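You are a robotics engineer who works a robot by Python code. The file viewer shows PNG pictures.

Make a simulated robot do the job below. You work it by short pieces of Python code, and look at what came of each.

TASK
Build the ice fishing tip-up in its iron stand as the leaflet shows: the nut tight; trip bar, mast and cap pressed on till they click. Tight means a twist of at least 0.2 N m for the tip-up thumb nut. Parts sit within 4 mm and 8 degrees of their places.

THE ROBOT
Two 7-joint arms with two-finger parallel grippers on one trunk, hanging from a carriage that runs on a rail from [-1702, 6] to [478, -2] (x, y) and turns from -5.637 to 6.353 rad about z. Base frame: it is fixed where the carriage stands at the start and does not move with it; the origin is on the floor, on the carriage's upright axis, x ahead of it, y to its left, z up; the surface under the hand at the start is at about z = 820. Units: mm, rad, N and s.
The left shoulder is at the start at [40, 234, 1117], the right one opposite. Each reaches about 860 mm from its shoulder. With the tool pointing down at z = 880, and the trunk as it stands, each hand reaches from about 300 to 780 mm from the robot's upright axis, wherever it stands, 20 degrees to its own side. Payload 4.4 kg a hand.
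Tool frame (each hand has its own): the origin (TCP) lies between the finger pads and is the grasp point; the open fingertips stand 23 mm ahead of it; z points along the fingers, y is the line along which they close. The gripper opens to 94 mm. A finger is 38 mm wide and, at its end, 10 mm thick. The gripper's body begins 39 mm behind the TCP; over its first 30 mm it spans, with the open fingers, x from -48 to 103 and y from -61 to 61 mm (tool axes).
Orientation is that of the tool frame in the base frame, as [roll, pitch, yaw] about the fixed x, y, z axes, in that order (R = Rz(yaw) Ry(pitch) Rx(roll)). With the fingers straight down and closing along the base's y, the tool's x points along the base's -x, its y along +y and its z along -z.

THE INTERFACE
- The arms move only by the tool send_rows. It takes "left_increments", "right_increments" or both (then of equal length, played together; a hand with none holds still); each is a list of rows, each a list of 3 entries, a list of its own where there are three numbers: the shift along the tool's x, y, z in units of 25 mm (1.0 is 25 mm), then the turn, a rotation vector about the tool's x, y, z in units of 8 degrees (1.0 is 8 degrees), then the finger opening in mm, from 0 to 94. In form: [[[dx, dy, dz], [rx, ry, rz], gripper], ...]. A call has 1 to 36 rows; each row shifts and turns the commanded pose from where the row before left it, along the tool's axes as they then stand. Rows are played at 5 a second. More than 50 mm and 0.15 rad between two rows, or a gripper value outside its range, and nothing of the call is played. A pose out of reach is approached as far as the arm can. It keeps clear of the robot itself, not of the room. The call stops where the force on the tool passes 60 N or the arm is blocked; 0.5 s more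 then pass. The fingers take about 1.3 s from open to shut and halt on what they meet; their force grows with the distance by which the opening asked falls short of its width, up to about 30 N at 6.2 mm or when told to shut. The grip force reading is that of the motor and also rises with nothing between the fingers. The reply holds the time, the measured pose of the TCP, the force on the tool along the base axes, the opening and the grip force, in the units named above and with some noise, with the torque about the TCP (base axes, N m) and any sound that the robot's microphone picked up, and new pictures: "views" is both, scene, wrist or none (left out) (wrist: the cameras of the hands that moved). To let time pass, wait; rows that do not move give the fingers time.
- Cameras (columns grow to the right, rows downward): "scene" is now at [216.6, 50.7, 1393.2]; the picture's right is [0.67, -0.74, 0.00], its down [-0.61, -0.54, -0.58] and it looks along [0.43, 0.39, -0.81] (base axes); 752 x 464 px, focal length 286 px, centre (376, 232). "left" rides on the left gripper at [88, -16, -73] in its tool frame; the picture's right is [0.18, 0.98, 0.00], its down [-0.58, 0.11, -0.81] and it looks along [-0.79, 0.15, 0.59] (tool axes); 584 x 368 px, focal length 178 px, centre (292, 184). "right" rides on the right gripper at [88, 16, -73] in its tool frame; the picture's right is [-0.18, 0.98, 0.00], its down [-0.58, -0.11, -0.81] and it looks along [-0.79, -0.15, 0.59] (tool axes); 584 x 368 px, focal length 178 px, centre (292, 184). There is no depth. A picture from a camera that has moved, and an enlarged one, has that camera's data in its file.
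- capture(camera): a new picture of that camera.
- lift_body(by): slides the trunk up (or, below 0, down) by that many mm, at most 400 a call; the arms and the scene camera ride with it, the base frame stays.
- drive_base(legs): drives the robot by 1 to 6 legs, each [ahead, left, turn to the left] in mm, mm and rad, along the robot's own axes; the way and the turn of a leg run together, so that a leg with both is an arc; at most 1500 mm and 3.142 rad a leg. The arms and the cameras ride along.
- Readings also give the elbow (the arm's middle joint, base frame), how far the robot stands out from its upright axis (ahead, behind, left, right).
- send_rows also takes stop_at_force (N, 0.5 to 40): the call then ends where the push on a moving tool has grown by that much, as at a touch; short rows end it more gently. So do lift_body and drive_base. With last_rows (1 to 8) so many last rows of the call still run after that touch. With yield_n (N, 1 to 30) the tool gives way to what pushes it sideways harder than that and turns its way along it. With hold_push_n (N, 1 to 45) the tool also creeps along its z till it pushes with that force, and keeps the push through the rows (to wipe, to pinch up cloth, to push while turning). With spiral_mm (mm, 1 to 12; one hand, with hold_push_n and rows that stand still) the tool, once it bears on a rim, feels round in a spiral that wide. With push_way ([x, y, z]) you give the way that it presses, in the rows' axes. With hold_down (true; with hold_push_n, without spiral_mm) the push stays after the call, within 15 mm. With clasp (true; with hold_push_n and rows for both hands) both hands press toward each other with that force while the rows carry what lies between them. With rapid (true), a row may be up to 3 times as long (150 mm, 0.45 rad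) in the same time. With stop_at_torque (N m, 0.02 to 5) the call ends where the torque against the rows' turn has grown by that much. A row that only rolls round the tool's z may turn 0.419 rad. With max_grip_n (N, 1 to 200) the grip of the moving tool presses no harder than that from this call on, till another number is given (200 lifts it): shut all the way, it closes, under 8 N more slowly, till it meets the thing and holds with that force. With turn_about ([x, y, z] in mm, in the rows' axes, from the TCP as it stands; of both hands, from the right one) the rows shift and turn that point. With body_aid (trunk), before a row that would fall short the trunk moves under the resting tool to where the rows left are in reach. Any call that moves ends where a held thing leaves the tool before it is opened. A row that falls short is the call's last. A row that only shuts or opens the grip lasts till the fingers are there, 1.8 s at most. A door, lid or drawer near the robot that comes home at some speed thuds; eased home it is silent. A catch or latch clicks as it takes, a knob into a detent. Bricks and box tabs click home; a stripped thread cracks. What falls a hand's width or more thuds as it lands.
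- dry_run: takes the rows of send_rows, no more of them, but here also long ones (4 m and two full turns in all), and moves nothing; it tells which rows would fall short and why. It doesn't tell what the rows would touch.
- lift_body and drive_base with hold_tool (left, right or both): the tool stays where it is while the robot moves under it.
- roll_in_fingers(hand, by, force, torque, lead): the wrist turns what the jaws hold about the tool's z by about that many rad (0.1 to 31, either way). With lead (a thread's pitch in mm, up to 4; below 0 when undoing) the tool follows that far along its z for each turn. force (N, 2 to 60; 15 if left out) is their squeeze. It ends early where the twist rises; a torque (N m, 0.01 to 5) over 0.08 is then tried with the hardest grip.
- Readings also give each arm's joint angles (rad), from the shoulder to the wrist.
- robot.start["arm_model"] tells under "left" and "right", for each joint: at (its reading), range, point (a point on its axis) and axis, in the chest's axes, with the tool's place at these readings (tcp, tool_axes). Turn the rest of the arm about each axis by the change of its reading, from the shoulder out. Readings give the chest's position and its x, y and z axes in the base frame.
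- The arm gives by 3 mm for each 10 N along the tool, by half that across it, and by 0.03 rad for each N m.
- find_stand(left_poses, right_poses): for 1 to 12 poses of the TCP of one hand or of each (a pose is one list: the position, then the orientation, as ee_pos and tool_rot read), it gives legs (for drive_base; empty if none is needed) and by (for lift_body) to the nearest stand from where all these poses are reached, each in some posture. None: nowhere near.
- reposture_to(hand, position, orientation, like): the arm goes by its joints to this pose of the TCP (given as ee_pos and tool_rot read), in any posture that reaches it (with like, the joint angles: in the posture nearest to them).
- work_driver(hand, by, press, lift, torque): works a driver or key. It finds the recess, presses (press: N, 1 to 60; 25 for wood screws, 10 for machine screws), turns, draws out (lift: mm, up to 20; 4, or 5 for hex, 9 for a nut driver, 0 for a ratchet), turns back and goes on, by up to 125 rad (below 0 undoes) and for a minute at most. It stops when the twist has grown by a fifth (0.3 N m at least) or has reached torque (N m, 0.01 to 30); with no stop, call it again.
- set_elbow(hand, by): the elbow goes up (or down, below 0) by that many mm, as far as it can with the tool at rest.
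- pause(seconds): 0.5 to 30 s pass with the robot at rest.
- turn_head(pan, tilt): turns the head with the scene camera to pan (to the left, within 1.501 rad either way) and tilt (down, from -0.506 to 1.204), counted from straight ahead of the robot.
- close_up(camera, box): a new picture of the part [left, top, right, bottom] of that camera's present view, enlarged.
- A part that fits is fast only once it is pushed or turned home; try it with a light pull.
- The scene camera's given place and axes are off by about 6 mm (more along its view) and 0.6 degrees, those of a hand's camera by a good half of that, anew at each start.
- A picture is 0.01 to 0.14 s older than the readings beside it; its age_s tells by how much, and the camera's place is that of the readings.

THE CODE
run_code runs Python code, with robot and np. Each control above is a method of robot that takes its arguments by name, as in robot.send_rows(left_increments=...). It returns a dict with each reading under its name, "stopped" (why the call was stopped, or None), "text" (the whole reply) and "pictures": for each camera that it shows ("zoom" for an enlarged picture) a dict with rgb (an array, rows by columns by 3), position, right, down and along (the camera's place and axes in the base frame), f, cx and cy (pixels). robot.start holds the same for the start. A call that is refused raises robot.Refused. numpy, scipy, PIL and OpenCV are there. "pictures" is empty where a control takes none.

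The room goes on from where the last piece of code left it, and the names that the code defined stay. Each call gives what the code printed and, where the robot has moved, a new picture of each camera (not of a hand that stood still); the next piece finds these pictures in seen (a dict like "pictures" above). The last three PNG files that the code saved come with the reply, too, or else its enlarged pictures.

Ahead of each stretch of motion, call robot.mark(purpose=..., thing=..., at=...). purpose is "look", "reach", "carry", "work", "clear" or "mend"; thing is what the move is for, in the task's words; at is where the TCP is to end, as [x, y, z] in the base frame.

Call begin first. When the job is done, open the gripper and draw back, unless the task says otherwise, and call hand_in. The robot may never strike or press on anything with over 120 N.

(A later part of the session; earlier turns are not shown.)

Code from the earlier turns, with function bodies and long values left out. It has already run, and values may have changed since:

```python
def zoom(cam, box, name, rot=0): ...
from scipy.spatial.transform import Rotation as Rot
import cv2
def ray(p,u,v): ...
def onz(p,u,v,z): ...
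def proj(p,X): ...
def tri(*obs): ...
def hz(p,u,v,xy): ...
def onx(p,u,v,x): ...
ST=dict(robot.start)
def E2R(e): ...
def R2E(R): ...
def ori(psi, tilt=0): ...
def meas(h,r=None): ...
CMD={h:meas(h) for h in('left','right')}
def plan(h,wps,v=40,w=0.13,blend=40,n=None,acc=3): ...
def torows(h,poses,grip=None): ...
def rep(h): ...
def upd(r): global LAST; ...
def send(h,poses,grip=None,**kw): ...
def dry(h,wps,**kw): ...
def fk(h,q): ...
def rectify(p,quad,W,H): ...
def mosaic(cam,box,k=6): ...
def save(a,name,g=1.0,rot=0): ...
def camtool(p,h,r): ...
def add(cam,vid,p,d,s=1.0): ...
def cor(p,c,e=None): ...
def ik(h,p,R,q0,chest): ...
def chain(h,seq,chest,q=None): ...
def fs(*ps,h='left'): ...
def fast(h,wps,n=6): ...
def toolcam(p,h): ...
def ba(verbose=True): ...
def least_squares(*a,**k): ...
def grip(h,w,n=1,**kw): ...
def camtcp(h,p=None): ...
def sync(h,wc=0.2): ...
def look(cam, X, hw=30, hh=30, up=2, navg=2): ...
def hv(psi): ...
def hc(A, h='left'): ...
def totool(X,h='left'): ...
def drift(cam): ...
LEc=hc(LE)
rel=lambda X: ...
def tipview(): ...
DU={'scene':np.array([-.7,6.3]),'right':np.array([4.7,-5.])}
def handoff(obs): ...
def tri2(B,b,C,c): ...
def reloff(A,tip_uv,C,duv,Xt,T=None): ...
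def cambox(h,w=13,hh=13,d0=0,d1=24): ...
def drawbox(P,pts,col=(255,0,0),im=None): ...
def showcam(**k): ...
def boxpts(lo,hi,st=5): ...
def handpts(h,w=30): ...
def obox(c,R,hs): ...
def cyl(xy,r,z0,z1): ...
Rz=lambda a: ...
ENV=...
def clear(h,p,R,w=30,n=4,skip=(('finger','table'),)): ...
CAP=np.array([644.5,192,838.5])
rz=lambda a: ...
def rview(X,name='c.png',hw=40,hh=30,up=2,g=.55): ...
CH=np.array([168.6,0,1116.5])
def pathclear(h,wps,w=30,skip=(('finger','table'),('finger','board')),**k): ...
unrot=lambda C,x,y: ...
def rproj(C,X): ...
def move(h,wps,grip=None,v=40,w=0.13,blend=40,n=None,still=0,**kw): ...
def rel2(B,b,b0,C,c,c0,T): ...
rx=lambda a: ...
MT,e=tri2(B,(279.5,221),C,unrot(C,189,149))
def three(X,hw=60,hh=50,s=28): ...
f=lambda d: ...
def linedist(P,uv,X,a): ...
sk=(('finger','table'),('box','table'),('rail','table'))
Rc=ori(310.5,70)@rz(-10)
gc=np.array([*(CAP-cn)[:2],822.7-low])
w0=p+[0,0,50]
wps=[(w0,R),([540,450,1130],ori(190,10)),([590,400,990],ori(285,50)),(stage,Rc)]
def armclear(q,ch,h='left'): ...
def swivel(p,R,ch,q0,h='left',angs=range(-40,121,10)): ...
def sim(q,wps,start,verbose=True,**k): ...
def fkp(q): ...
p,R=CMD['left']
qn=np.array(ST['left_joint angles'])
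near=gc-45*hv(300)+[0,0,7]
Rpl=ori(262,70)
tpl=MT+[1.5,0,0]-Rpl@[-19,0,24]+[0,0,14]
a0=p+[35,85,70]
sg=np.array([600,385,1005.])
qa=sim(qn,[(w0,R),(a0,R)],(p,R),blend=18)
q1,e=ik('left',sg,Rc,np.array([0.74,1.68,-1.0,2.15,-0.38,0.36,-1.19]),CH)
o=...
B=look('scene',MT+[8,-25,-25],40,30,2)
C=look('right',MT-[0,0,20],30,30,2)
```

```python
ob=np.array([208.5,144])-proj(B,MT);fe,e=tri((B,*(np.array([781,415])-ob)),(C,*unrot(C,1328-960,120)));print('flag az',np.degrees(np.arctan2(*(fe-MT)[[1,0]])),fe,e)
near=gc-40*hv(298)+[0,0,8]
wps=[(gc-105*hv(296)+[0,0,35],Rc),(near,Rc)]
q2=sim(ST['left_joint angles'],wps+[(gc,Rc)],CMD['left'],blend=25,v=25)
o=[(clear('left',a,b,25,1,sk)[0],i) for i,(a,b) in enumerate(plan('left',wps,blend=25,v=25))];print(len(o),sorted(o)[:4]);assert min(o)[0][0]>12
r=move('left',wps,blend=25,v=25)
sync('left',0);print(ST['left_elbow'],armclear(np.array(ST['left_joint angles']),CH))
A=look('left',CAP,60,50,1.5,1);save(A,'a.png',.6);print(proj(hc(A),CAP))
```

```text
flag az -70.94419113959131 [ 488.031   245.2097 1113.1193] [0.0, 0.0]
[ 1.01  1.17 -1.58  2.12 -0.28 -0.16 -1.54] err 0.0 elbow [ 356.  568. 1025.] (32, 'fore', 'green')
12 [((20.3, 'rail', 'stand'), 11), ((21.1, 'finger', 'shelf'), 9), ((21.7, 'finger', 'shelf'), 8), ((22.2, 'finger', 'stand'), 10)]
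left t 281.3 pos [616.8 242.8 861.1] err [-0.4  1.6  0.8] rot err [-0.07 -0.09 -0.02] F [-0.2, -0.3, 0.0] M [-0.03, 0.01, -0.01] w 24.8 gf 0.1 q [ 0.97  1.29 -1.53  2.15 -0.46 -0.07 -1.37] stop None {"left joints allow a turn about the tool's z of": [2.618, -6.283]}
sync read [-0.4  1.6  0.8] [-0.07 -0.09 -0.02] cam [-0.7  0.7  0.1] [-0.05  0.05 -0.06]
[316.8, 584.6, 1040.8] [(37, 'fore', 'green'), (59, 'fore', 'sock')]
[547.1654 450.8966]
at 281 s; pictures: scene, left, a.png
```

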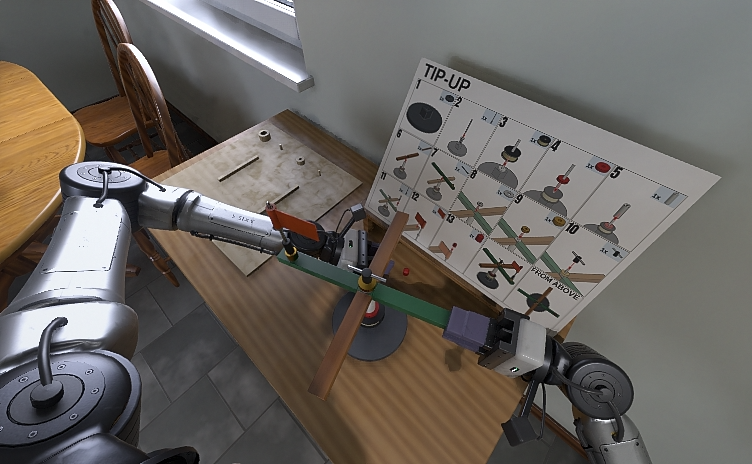

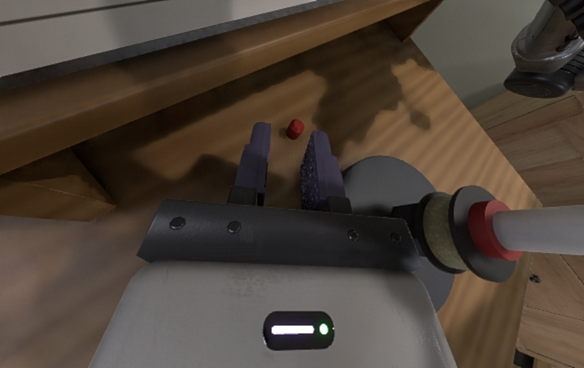

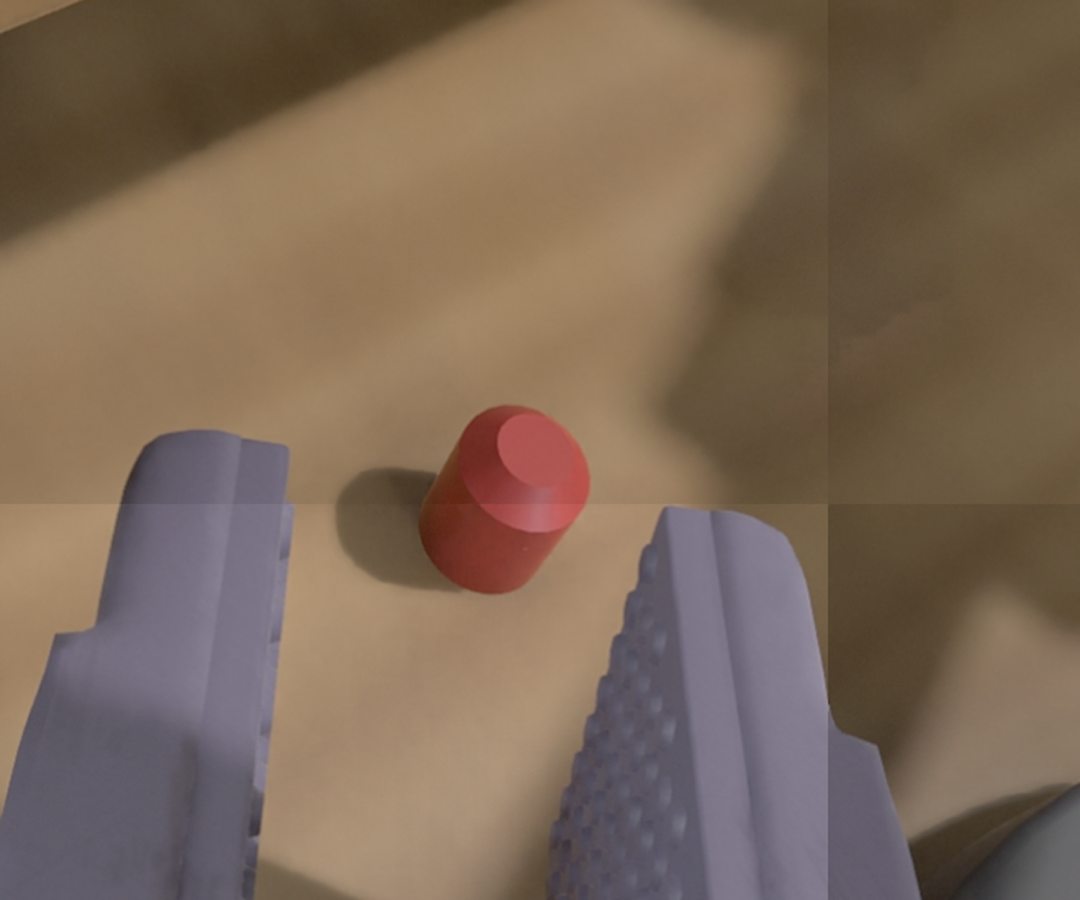

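```python
c=hc(A);X,e=tri((c,536,451),(LEc,780,342));print(X,e,hz(c,526,469,X),hz(c,479,535,X));X=onz(c,536,451,X[2]);ztab=hz(c,479,535,X)[2]
g=gc+np.r_[(X-CAP)[:2],0]+1*hv(310)+[0,0,np.clip(ztab-820,-1,1)];print(g,clear('left',g,Rc,25,5,()))
r=move('left',[(g-14*hv(305)+[0,0,2],Rc),(g,Rc)],v=6,blend=5,stop_at_force=4)
sync('left',0);print(ST['left_elbow'])
A=look('left',X,60,50,1.5,1);save(A,'a.png',.6);print(proj(hc(A),X),totool(X),totool(X-[0,0,10]))
C=rview(X,hw=25,hh=25)
```

```text
[645.515  192.1637 837.6668] [0.2, 0.2] [645.251  192.0748 834.2977] [645.5486 192.1751 821.1278]
[637.384  205.4832 853.2934] [(3.6, 'finger', 'table'), (4.2, 'box', 'table'), (6.5, 'rail', 'shelf'), (8.8, 'cam', 'brown'), (11.4, 'box', 'stand')]
left t 284.0 pos [638.4 203.6 854.1] err [ 1.  -1.9  0.8] rot err [-0.07 -0.09 -0.02] F [0.0, -0.6, 0.7] M [-0.02, 0.03, 0.0] w 24.8 gf 0.0 q [ 1.09  1.16 -1.66  2.11 -0.4  -0.16 -1.4 ] stop None {"left joints allow a turn about the tool's z of": [2.618, -6.283]}
sync read [ 1.  -1.9  0.8] [-0.07 -0.09 -0.02] cam [ 1.7 -1.1 -0.6] [-0.09 -0.09  0.01]
[361.9, 568.1, 1031.0]
[530.7544 448.2225] [-10.6302   0.712   17.6675] [-19.8917  -0.9184  21.0684]
W 600
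at 284 s; pictures: scene, left, a.png, c.png
```

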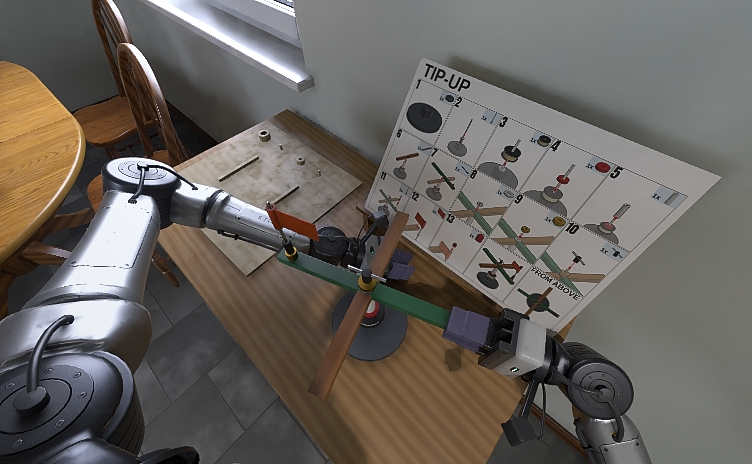

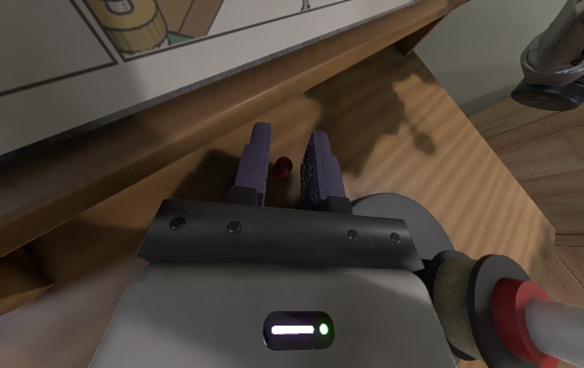

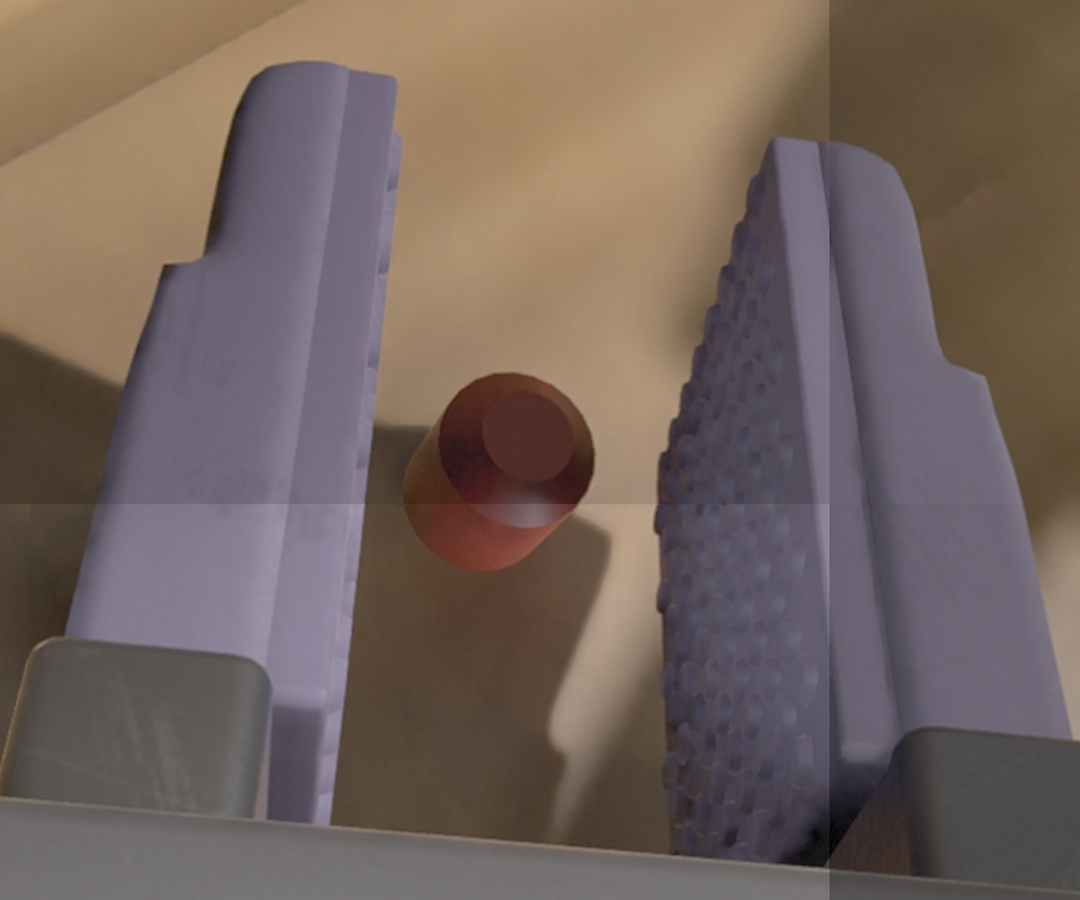

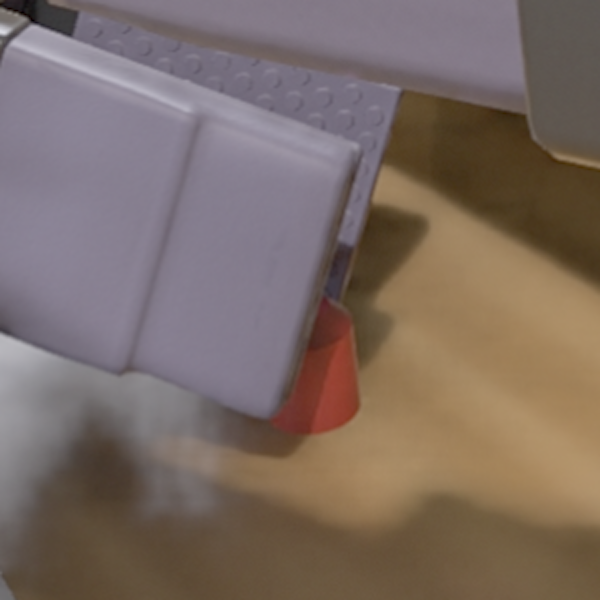

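```python
p,R=CMD['left']
r=send('left',[(p+[0,0,-z],R) for z in(1,2)],stop_at_force=3)
r=grip('left',0,2);sync('left',0)
A=look('left',X,60,50,1.5,1);save(A,'a.png',.55);print(proj(hc(A),X),totool(X))
C=rview(X,hw=25,hh=25)
```

```text
left t 284.8 pos [638.6 204.8 851.7] err [-0.1  0.8  0.3] rot err [ 0.07 -0.02  0.09] F [0.5, -0.2, -0.6] M [0.0, 0.0, 0.03] w 24.8 gf 0.0 q [ 1.08  1.16 -1.65  2.11 -0.4  -0.16 -1.4 ] stop None {"left joints allow a turn about the tool's z of": [2.618, -6.283]}
left t 285.8 pos [638.6 204.8 851.9] err [-0.1  0.8  0.5] rot err [ 0.07 -0.02  0.09] F [0.7, -0.5, 0.8] M [-0.03, 0.02, 0.03] w 13.0 gf 29.5 q [ 1.08  1.16 -1.65  2.11 -0.4  -0.16 -1.4 ] stop None {'left_mean force': [0.09, 0.16, 0.31], 'right_mean force': [-0.01, -0.01, -0.08], "left joints allow a turn about the tool's z of": [2.618, -6.283]}
sync read [-0.1  0.8  0.5] [ 0.07 -0.02  0.09] cam [ 0.6  1.1 -0. ] [ 0.   -0.1   0.04]
[538.763  445.9082] [-8.9624  1.862  17.6012]
W 600
at 286 s; pictures: scene, left, a.png, c.png
```

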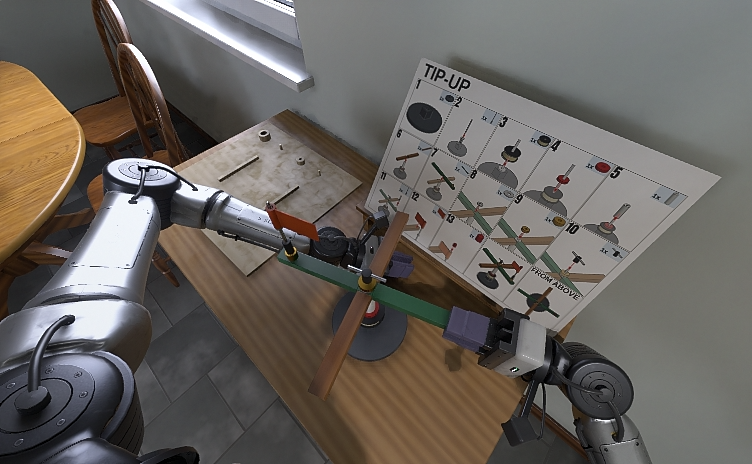

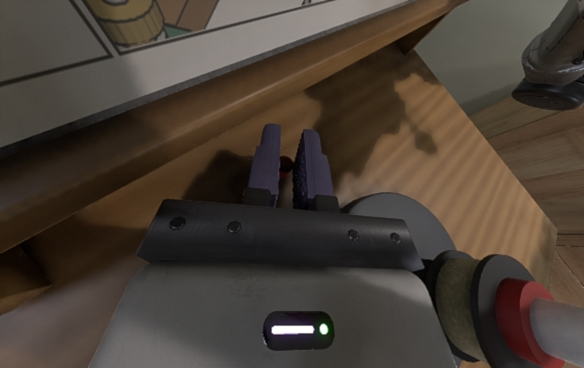

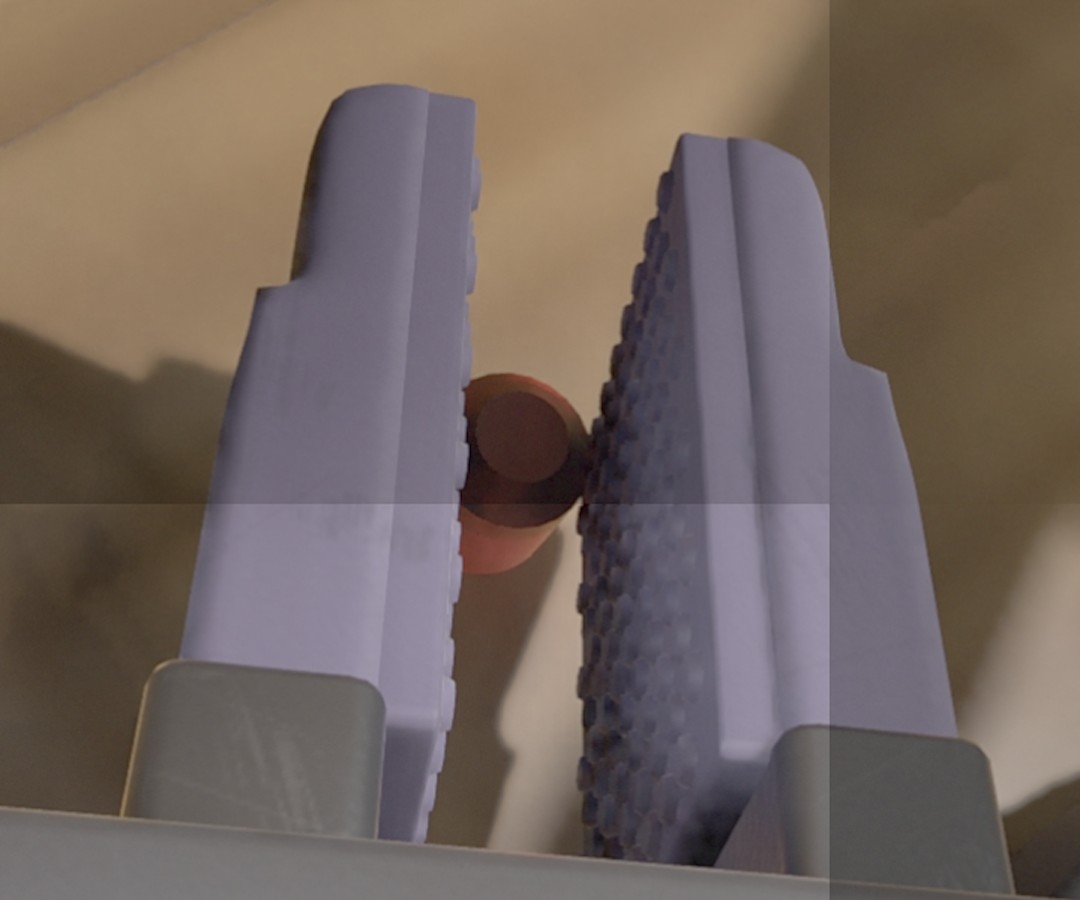

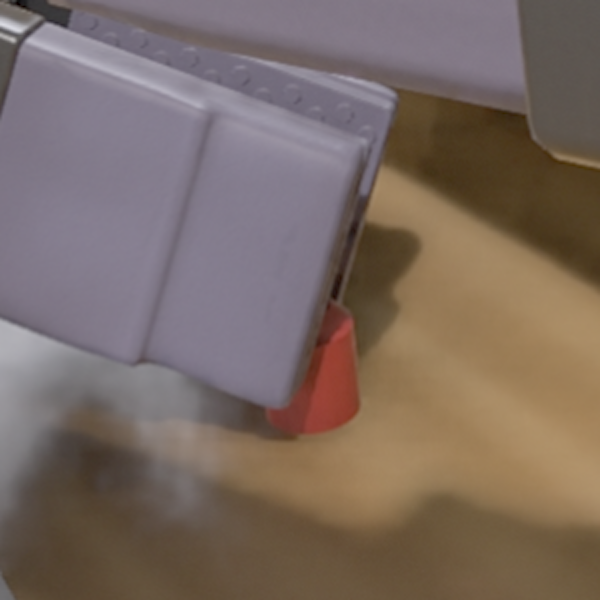

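```python
p0,R0=CMD['left']
wps=[(p0+[0,0,3]-2*hv(298),Rc),(gc-42*hv(298)+[0,0,8],Rc),(gc-100*hv(295)+[0,0,60],Rc)]
pathclear('left',wps,w=13,skip=sk,blend=10,v=10)
A,B,C=three(np.array([645.5,192.2,830]))
print(ST.keys())
```

```text
16 [((5.4, 'rail', 'shelf'), 1), ((5.7, 'rail', 'shelf'), 0), ((7.2, 'rail', 'shelf'), 2), ((11.3, 'rail', 'shelf'), 3), ((15.9, 'rail', 'shelf'), 4)]
dict_keys(['stopped', 'text', 'time', 'left_ee_pos', 'left_tool_rot', 'left_ft_force', 'left_moment', 'left_gripper_width', 'left_grip_force', 'left_joint angles', 'left_elbow', 'right_ee_pos', 'right_tool_rot', 'right_ft_force', 'right_moment', 'right_gripper_width', 'right_grip_force', 'right_joint angles', 'right_elbow', 'trunk travel left (down, up)', 'robot x, y, heading', 'stands out', 'chest position', 'chest axes', 'head pan, tilt', 'pictures', 'arm_model', "right joints allow a turn about the tool's z of", "left joints allow a turn about the tool's z of", 'left_mean force', 'right_mean force', 'stopped in row 12 (left hand)', 'stopped in row 28 (left hand)', 'stopped in row 9 (left hand)', 'stopped in row 5 (left hand)', 'fingers rolled', 'strokes', 'left hand out of reach, approached as far as the arm can', 'heard', 'stopped in row 11 (left hand)', 'stopped in row 14 (left hand)'])
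at 286 s; pictures: a.png, b.png
```

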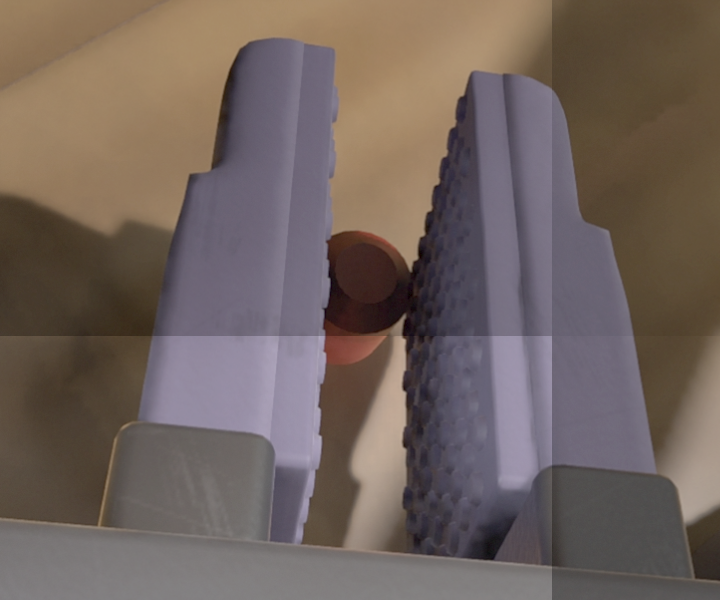

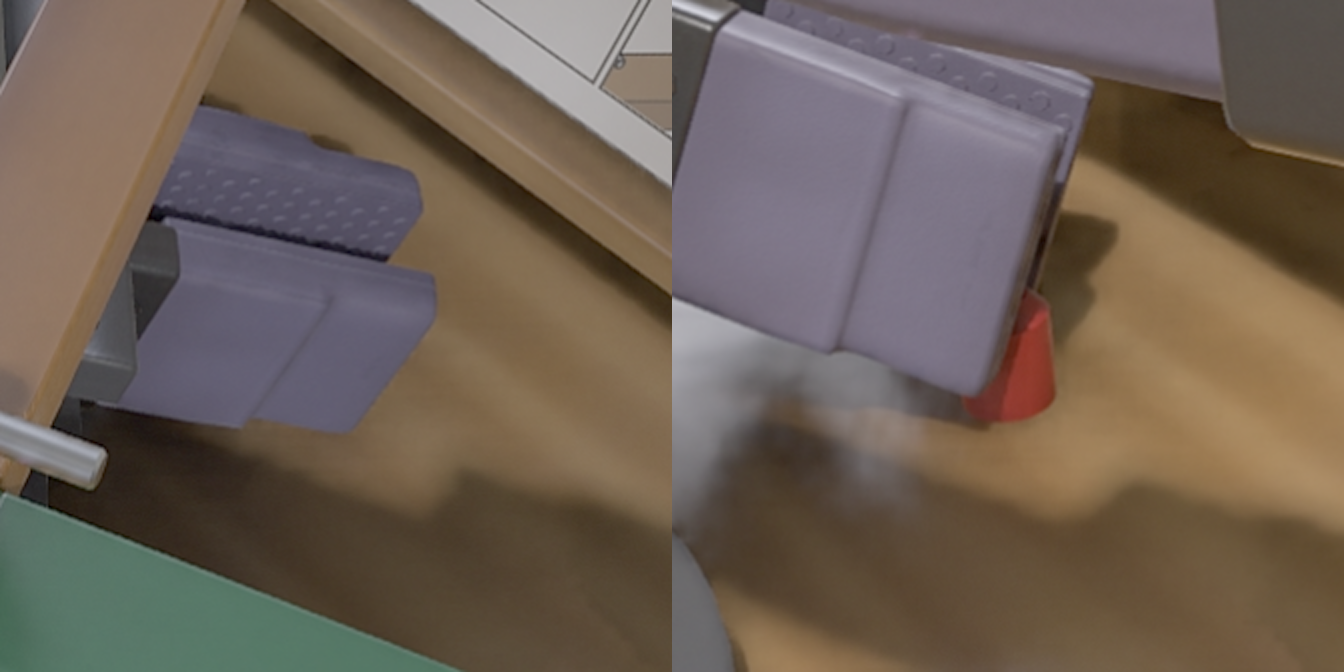

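```python
robot.mark(purpose='carry',thing='cap',at=[float(x) for x in tpl])
r=move('left',wps[:2],v=8,blend=6)
print(r['stopped'],ST['left_gripper_width'])
p,R=sync('left',0)
Xc=p+R@np.array([-9,1,17.6])-[0,0,8]
A,B,C=three(Xc)
```

```text
left t 287.9 pos [615.3 244.2 859.7] err [-0.9  1.2 -0.6] rot err [ 0.01 -0.06  0.02] F [0.4, 0.3, 0.5] M [0.03, 0.01, -0.01] w 12.9 gf 29.6 q [ 0.95  1.29 -1.52  2.15 -0.47 -0.07 -1.36] stop None {"left joints allow a turn about the tool's z of": [2.618, -6.283]}
None 12.9
sync read [-0.9  1.2 -0.6] [ 0.01 -0.06  0.02] cam [-1.8  2.4 -0.5] [-0.04 -0.06 -0.02]
at 288 s; pictures: scene, left, a.png, b.png
```

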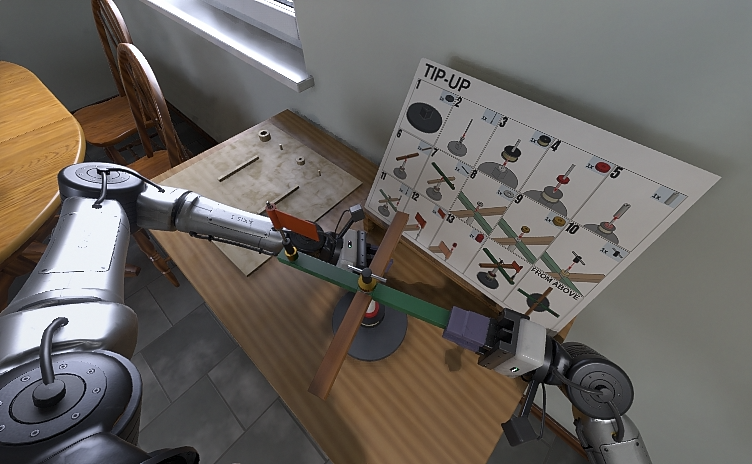

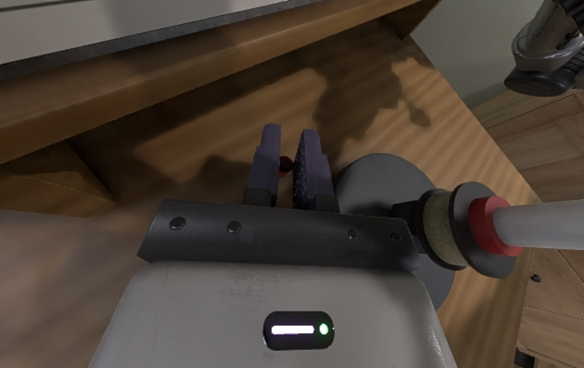

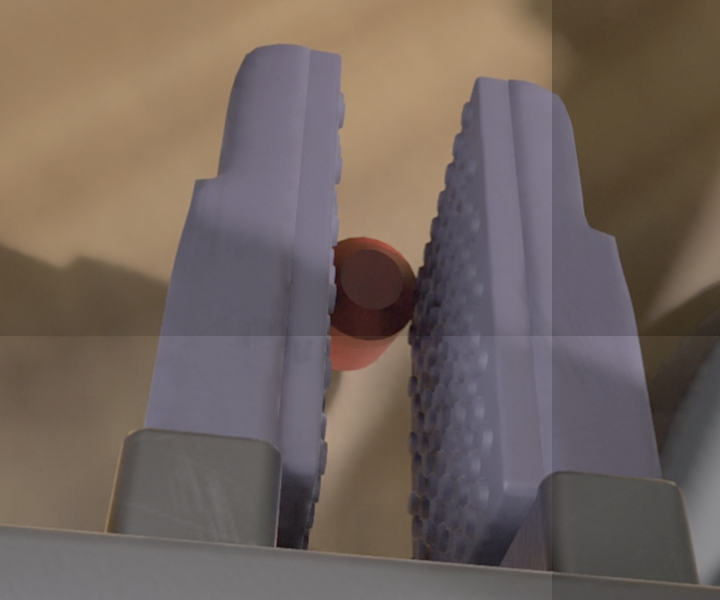

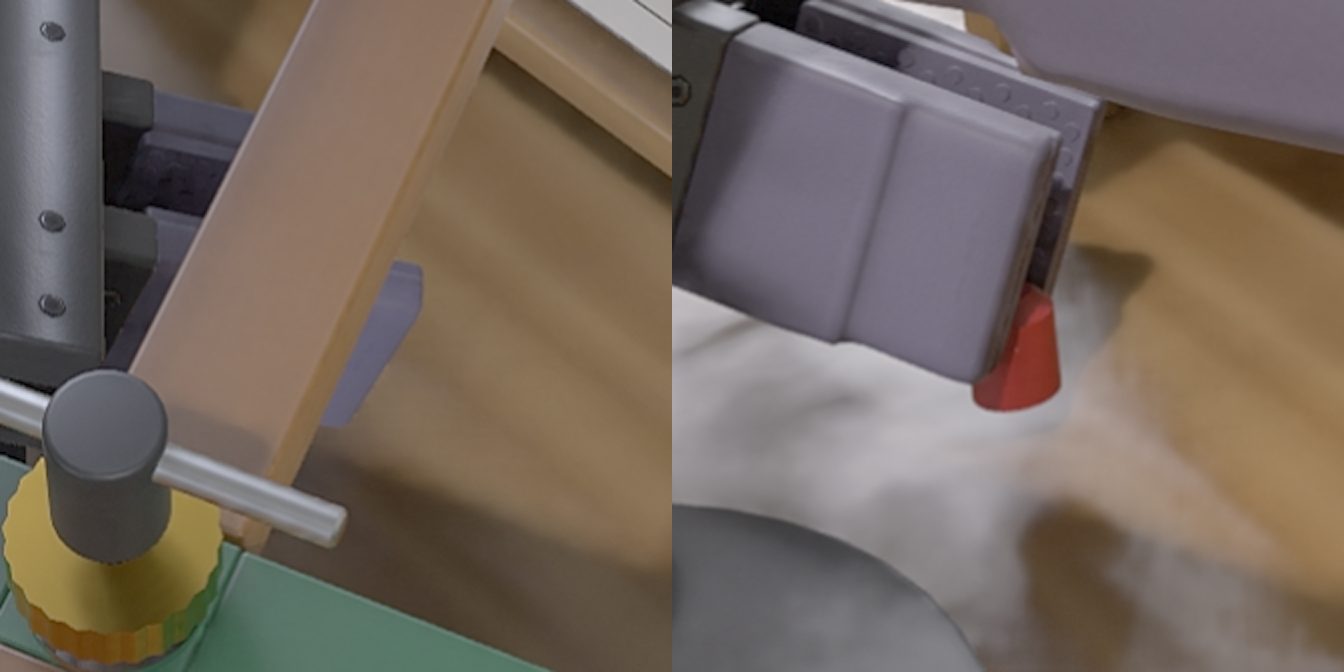

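```python
A=look('left',Xc,24,24,3,2);C=look('right',Xc,12,12,5,3)
Ah=hc(A)
save(A,'a.png',.55);save(C,'c.png',.6,90)
print(A['rgb'].shape,C['rgb'].shape)
T=p+R@np.array([-9,1,17.6])
for d in (0,3.4,16.5):
    print(d,proj(Ah,T-[0,0,d]).round(1),rproj(C,T-[0,0,d]).round(1))
print(DU, CAP)
```

```text
(864, 864, 3) (720, 720, 3)
0 [480.6 385.9] [344.8 235.1]
3.4 [456.1 414.6] [351.7 285.8]
16.5 [371.3 514. ] [378.3 479.6]
{'scene': array([-0.7,  6.3]), 'right': array([0., 0.])} [644.5 192.  838.5]
at 288 s; pictures: a.png, c.png
```

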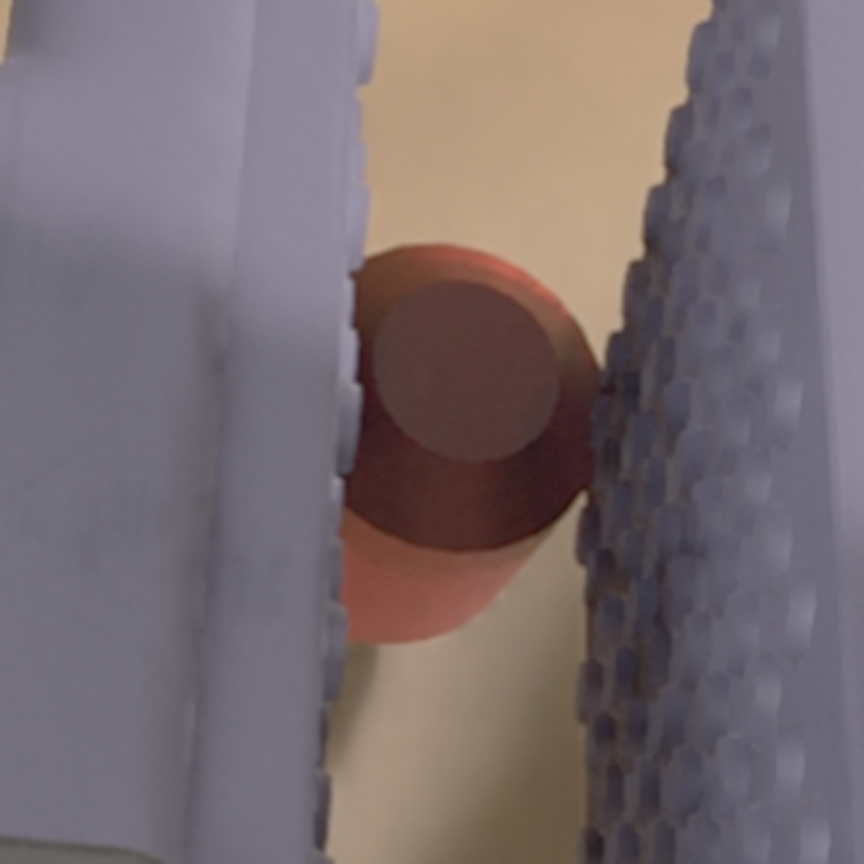

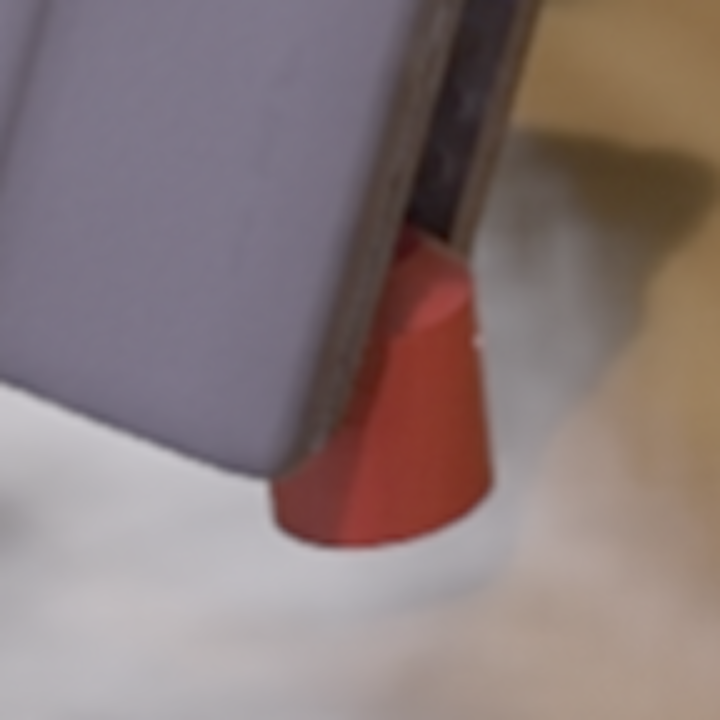

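```python
from scipy.optimize import least_squares as LS
th=np.linspace(0,2*np.pi,721)
def ring(c,ax,r):
    e1=np.cross(ax,[1,0,0]);e1/=np.linalg.norm(e1);e2=np.cross(ax,e1)
    return c+r*(np.cos(th)[:,None]*e1+np.sin(th)[:,None]*e2)
def pj(P,Xs):
    d=Xs-np.array(P['position']);z=d@np.array(P['along'])
    return np.c_[P['cx']+P['f']*(d@np.array(P['right']))/z,P['cy']+P['f']*(d@np.array(P['down']))/z]
def rpj(P,Xs):
    u=pj(P,Xs);return np.c_[u[:,1],P['rgb'].shape[1]-u[:,0]]
print(pj(Ah,T[None]),rpj(C,T[None]))
def sd(poly,pts):
    return np.array([cv2.pointPolygonTest(poly.astype(np.float32),(float(x),float(y)),True) for x,y in pts])
topA=[(375,365),(463,281),(558,375),(470,461),(400,305),(535,435)]
shA=[(435,244),(365,260),(555,295),(599,375),(580,492),(465,550),(350,505)]
boA=[(352,642),(385,643),(450,630),(485,607)]
boC=[(272,495),(285,530),(345,547),(430,532),(480,507),(494,480)]
shC=[(471,278),(465,305),(420,332),(385,340)]
def res(x):
    c=T+x[:3];ax=np.array([x[3]/100,x[4]/100,1]);ax/=np.linalg.norm(ax)
    rt,r,h1,h2=x[5:9];o=x[9:11]
    return np.r_[sd(pj(Ah,ring(c,ax,rt)),topA),sd(pj(Ah,ring(c-h1*ax,ax,r)),shA),sd(pj(Ah,ring(c-h2*ax,ax,r)),boA),
                 sd(rpj(C,ring(c-h2*ax,ax,r))+o,boC),sd(rpj(C,ring(c-h1*ax,ax,r))+o,shC),o/8]
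s=LS(res,[0,0,0,0,0,3.5,6,3.4,16.5,0,0],diff_step=None,x_scale=1,jac='3-point',method='trf') if False else None
def fit(res,x0,eps=0.02):
    def J(x):
        return np.array([(res(x+eps*e)-res(x-eps*e))/(2*eps) for e in np.eye(len(x))]).T
    return LS(res,np.array(x0,float),jac=J)
s=fit(res,[0,0,0,0,0,3.5,6,3.4,16.5,0,0])
print(s.x.round(2),s.fun.round(1))
print('sd',np.sqrt(np.diag(np.linalg.inv(s.jac.T@s.jac))).round(2)*2)
ax=np.array([s.x[3]/100,s.x[4]/100,1]);ax/=np.linalg.norm(ax)
capax=R.T@ax;captop=R.T@(T+s.x[:3]-p);capbot=captop-s.x[8]*capax
print(capax.round(3),captop.round(1),capbot.round(1))
```

```text
[[480.6149 385.8738]] [[344.7626 235.1434]]
[ 1.   -0.71 -1.41  4.17  1.1   3.94  6.9   2.72 15.63 -7.95 -0.33] [ 0.4 -1.7 -0.2 -1.9  1.8  1.3 -0.5  1.1 -1.8  1.5  1.4 -0.5  0.3 -2.1
  1.4  0.8 -0.6 -2.3  0.9  0.4  0.9 -3.1 -1.3  3.1 -2.1 -0.7  2.2 -1.
 -0. ]
sd [ 0.08  0.32  0.64  0.54  0.74  0.04  0.04  0.16  0.18  4.74 11.7 ]
[ 0.938  0.125 -0.323] [-9.9  0.5 19.2] [-24.5  -1.4  24.2]
at 288 s; pictures: none, as the robot has not moved
```

```python
def align(a,b):
    v=np.cross(a,b);s_=np.linalg.norm(v);return Rot.from_rotvec(v/s_*np.arctan2(s_,a@b)).as_matrix()
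Rv=align(R@capax,np.array([0,0,1.]))@R
az=np.degrees(np.arctan2(Rv[1,2],Rv[0,2]))%360;print(az)
Rp=lambda psi:Rz(psi-az)@Rv
Rpl=Rp(262)
MTk=MT+[1.2,0.4,0]
tpl=MTk+[0,0,9]-Rpl@capbot
print(tpl)
wps=[(gc-100*hv(295)+[0,0,60],Rc),(np.array([560,370,1130.]),Rp(285)),(tpl+[20,30,30],Rpl),(tpl,Rpl)]
q=sim(ST['left_joint angles'],wps,CMD['left'],blend=18)
pathclear('left',wps,w=13,skip=sk,blend=18)
print(fast('left',wps))
print(ENV.keys() if hasattr(ENV,'keys') else len(ENV))
for i,(a,b) in enumerate(plan('left',wps,blend=18)): print(i,a.round(),clear('left',a,b,13,2,sk))
```

```text
311.2972564055325
[ 471.4737  322.9888 1165.464 ]
[ 1.37  1.65 -1.06  2.17 -0.24  1.29 -1.06] err 0.0 elbow [ 208.  610. 1132.] (37, 'fore', 'green')
15 [((13.2, 'finger', 'mast'), 14), ((17.0, 'wrist', 'green'), 1), ((20.9, 'finger', 'mast'), 13), ((21.1, 'wrist', 'green'), 0), ((23.3, 'wrist', 'green'), 2)]
every row is in reach
None
dict_keys(['table', 'brown', 'green', 'stand', 'col', 'shelf', 'foot', 'leaf', 'board', 'mhold', 'peg2', 'shold', 'sock', 'tube', 'trip', 'hub', 'mast', 'mcol', 'mfoot', 'flag'])
0 [612. 252. 867.] [(21.1, 'wrist', 'green'), (22.3, 'finger', 'shelf')]
1 [607. 265. 880.] [(17.0, 'wrist', 'green'), (20.2, 'finger', 'shelf')]
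2 [598. 285. 901.] [(23.3, 'wrist', 'green'), (28.2, 'finger', 'shelf')]
3 [590. 304. 934.] [(32.0, 'body', 'green'), (39.3, 'flange', 'green')]
4 [585. 316. 971.] [(35.2, 'rail', 'green'), (36.8, 'body', 'green')]
5 [ 579.  329. 1009.] [(42.9, 'rail', 'green'), (44.8, 'rail', 'sock')]
6 [ 573.  342. 1046.] [(56.6, 'rail', 'mcol'), (57.2, 'rail', 'mfoot')]
7 [ 567.  354. 1084.] [(66.9, 'rail', 'flag'), (69.0, 'rail', 'mast')]
8 [ 561.  367. 1121.] [(80.7, 'finger', 'flag'), (82.7, 'finger', 'mcol')]
9 [ 543.  366. 1146.] [(63.7, 'finger', 'flag'), (66.1, 'finger', 'mast')]
10 [ 521.  360. 1167.] [(48.6, 'finger', 'mast'), (50.9, 'finger', 'flag')]
11 [ 499.  355. 1188.] [(49.2, 'finger', 'mast'), (56.6, 'finger', 'flag')]
12 [ 484.  342. 1185.] [(37.9, 'finger', 'mast'), (46.6, 'finger', 'flag')]
13 [ 476.  329. 1172.] [(20.9, 'finger', 'mast'), (29.8, 'finger', 'flag')]
14 [ 471.  323. 1165.] [(13.2, 'finger', 'mast'), (22.7, 'finger', 'flag')]
at 288 s; pictures: scene
```

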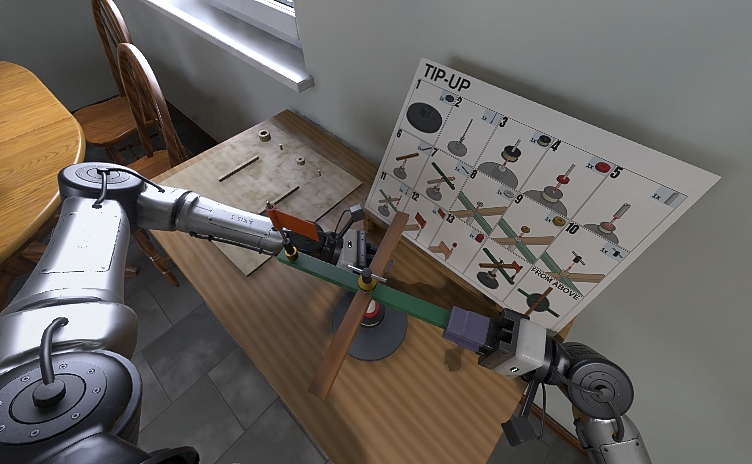

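```python
robot.mark(purpose='carry',thing='cap',at=[float(x) for x in tpl])
r=move('left',wps,blend=18,v=30)
print(r['stopped'],ST['left_gripper_width'])
p,R=sync('left',0)
A,B,C=three(MT+[0,0,8],s=24)
cb=p+R@capbot
print('cap bottom',cb.round(1),'axis',(R@capax).round(3),MT)
print('scene',proj(B,cb),proj(B,MT),'right',rproj(C,cb),rproj(C,MT),B['rgb'].shape)
```

```text
left t 292.2 pos [ 474.4  319.6 1166.3] err [ 2.9 -3.4  0.8] rot err [0.06 0.36 0.04] F [-0.1, -0.5, -0.1] M [0.03, 0.0, 0.03] w 12.9 gf 30.2 q [ 1.65  1.63 -1.32  2.16 -0.26  1.29 -1.02] stop None {"left joints allow a turn about the tool's z of": [1.92, -4.014]}
None 12.9
sync read [ 2.9 -3.4  0.8] [0.06 0.36 0.04] cam [ 2.  -3.  -0.1] [-0.05  0.39  0.09]
cap bottom [ 469.8  305.2 1134.8] axis [ 0.007 -0.     1.   ] [ 466.3547  307.9637 1125.4477]
scene [325.701  276.2893] [308.9358 341.9933] right [196.9375 268.7561] [182.2024 354.0978] (576, 576, 3)
at 292 s; pictures: scene, left, a.png, b.png
```

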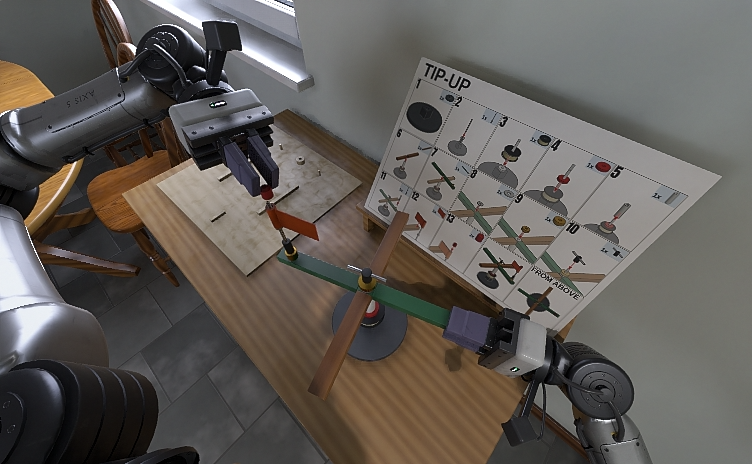

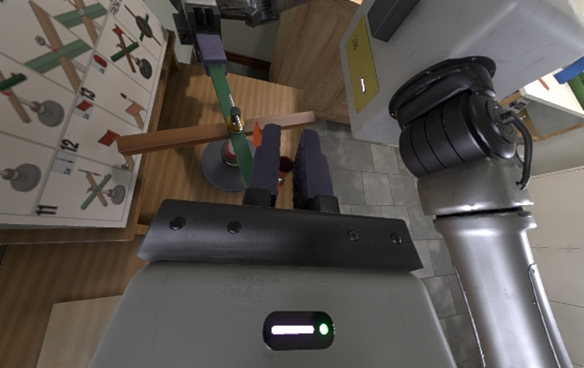

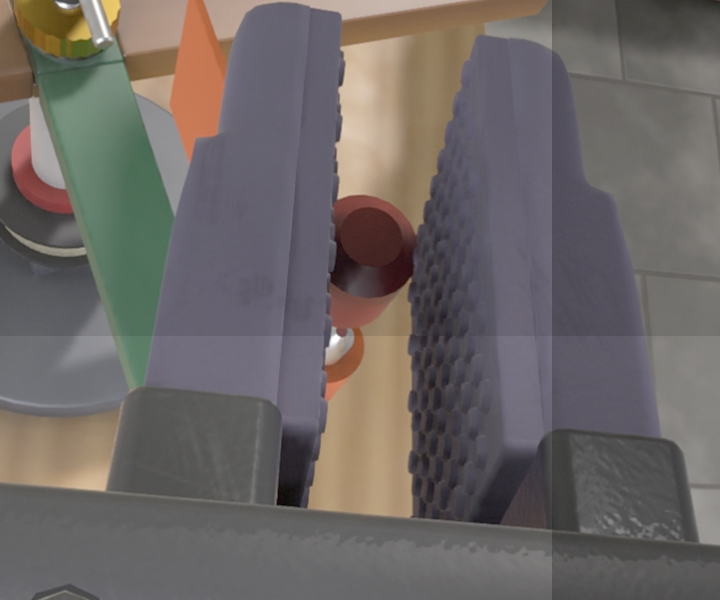

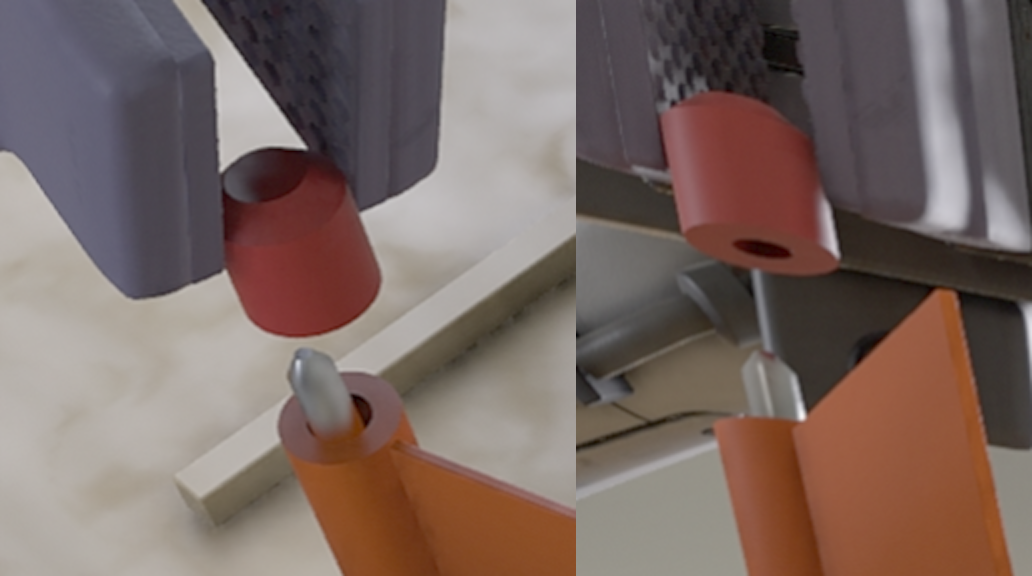

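```python
Xm=MT+[0,0,8]
A=look('left',Xm,24,24,3,2);B=look('scene',Xm,15,15,4,3);C=look('right',Xm,20,20,3,3)
Ah=hc(A)
save(A,'a.png',.55);save(B,'b.png',.6);save(C,'c.png',.6,90)
print(A['rgb'].shape,B['rgb'].shape,C['rgb'].shape)
print('left',proj(Ah,cb),proj(Ah,MTk),'scene',proj(B,cb),proj(B,MT),'right',rproj(C,cb),rproj(C,MT))
```

```text
(864, 864, 3) (720, 720, 3) (612, 720, 3)
left [377.1197 375.2378] [376.7192 507.1703] scene [435.4019 336.5786] [401.8716 467.9866] right [295.4062 331.1341] [273.3036 459.1467]
at 292 s; pictures: a.png, b.png, c.png
```

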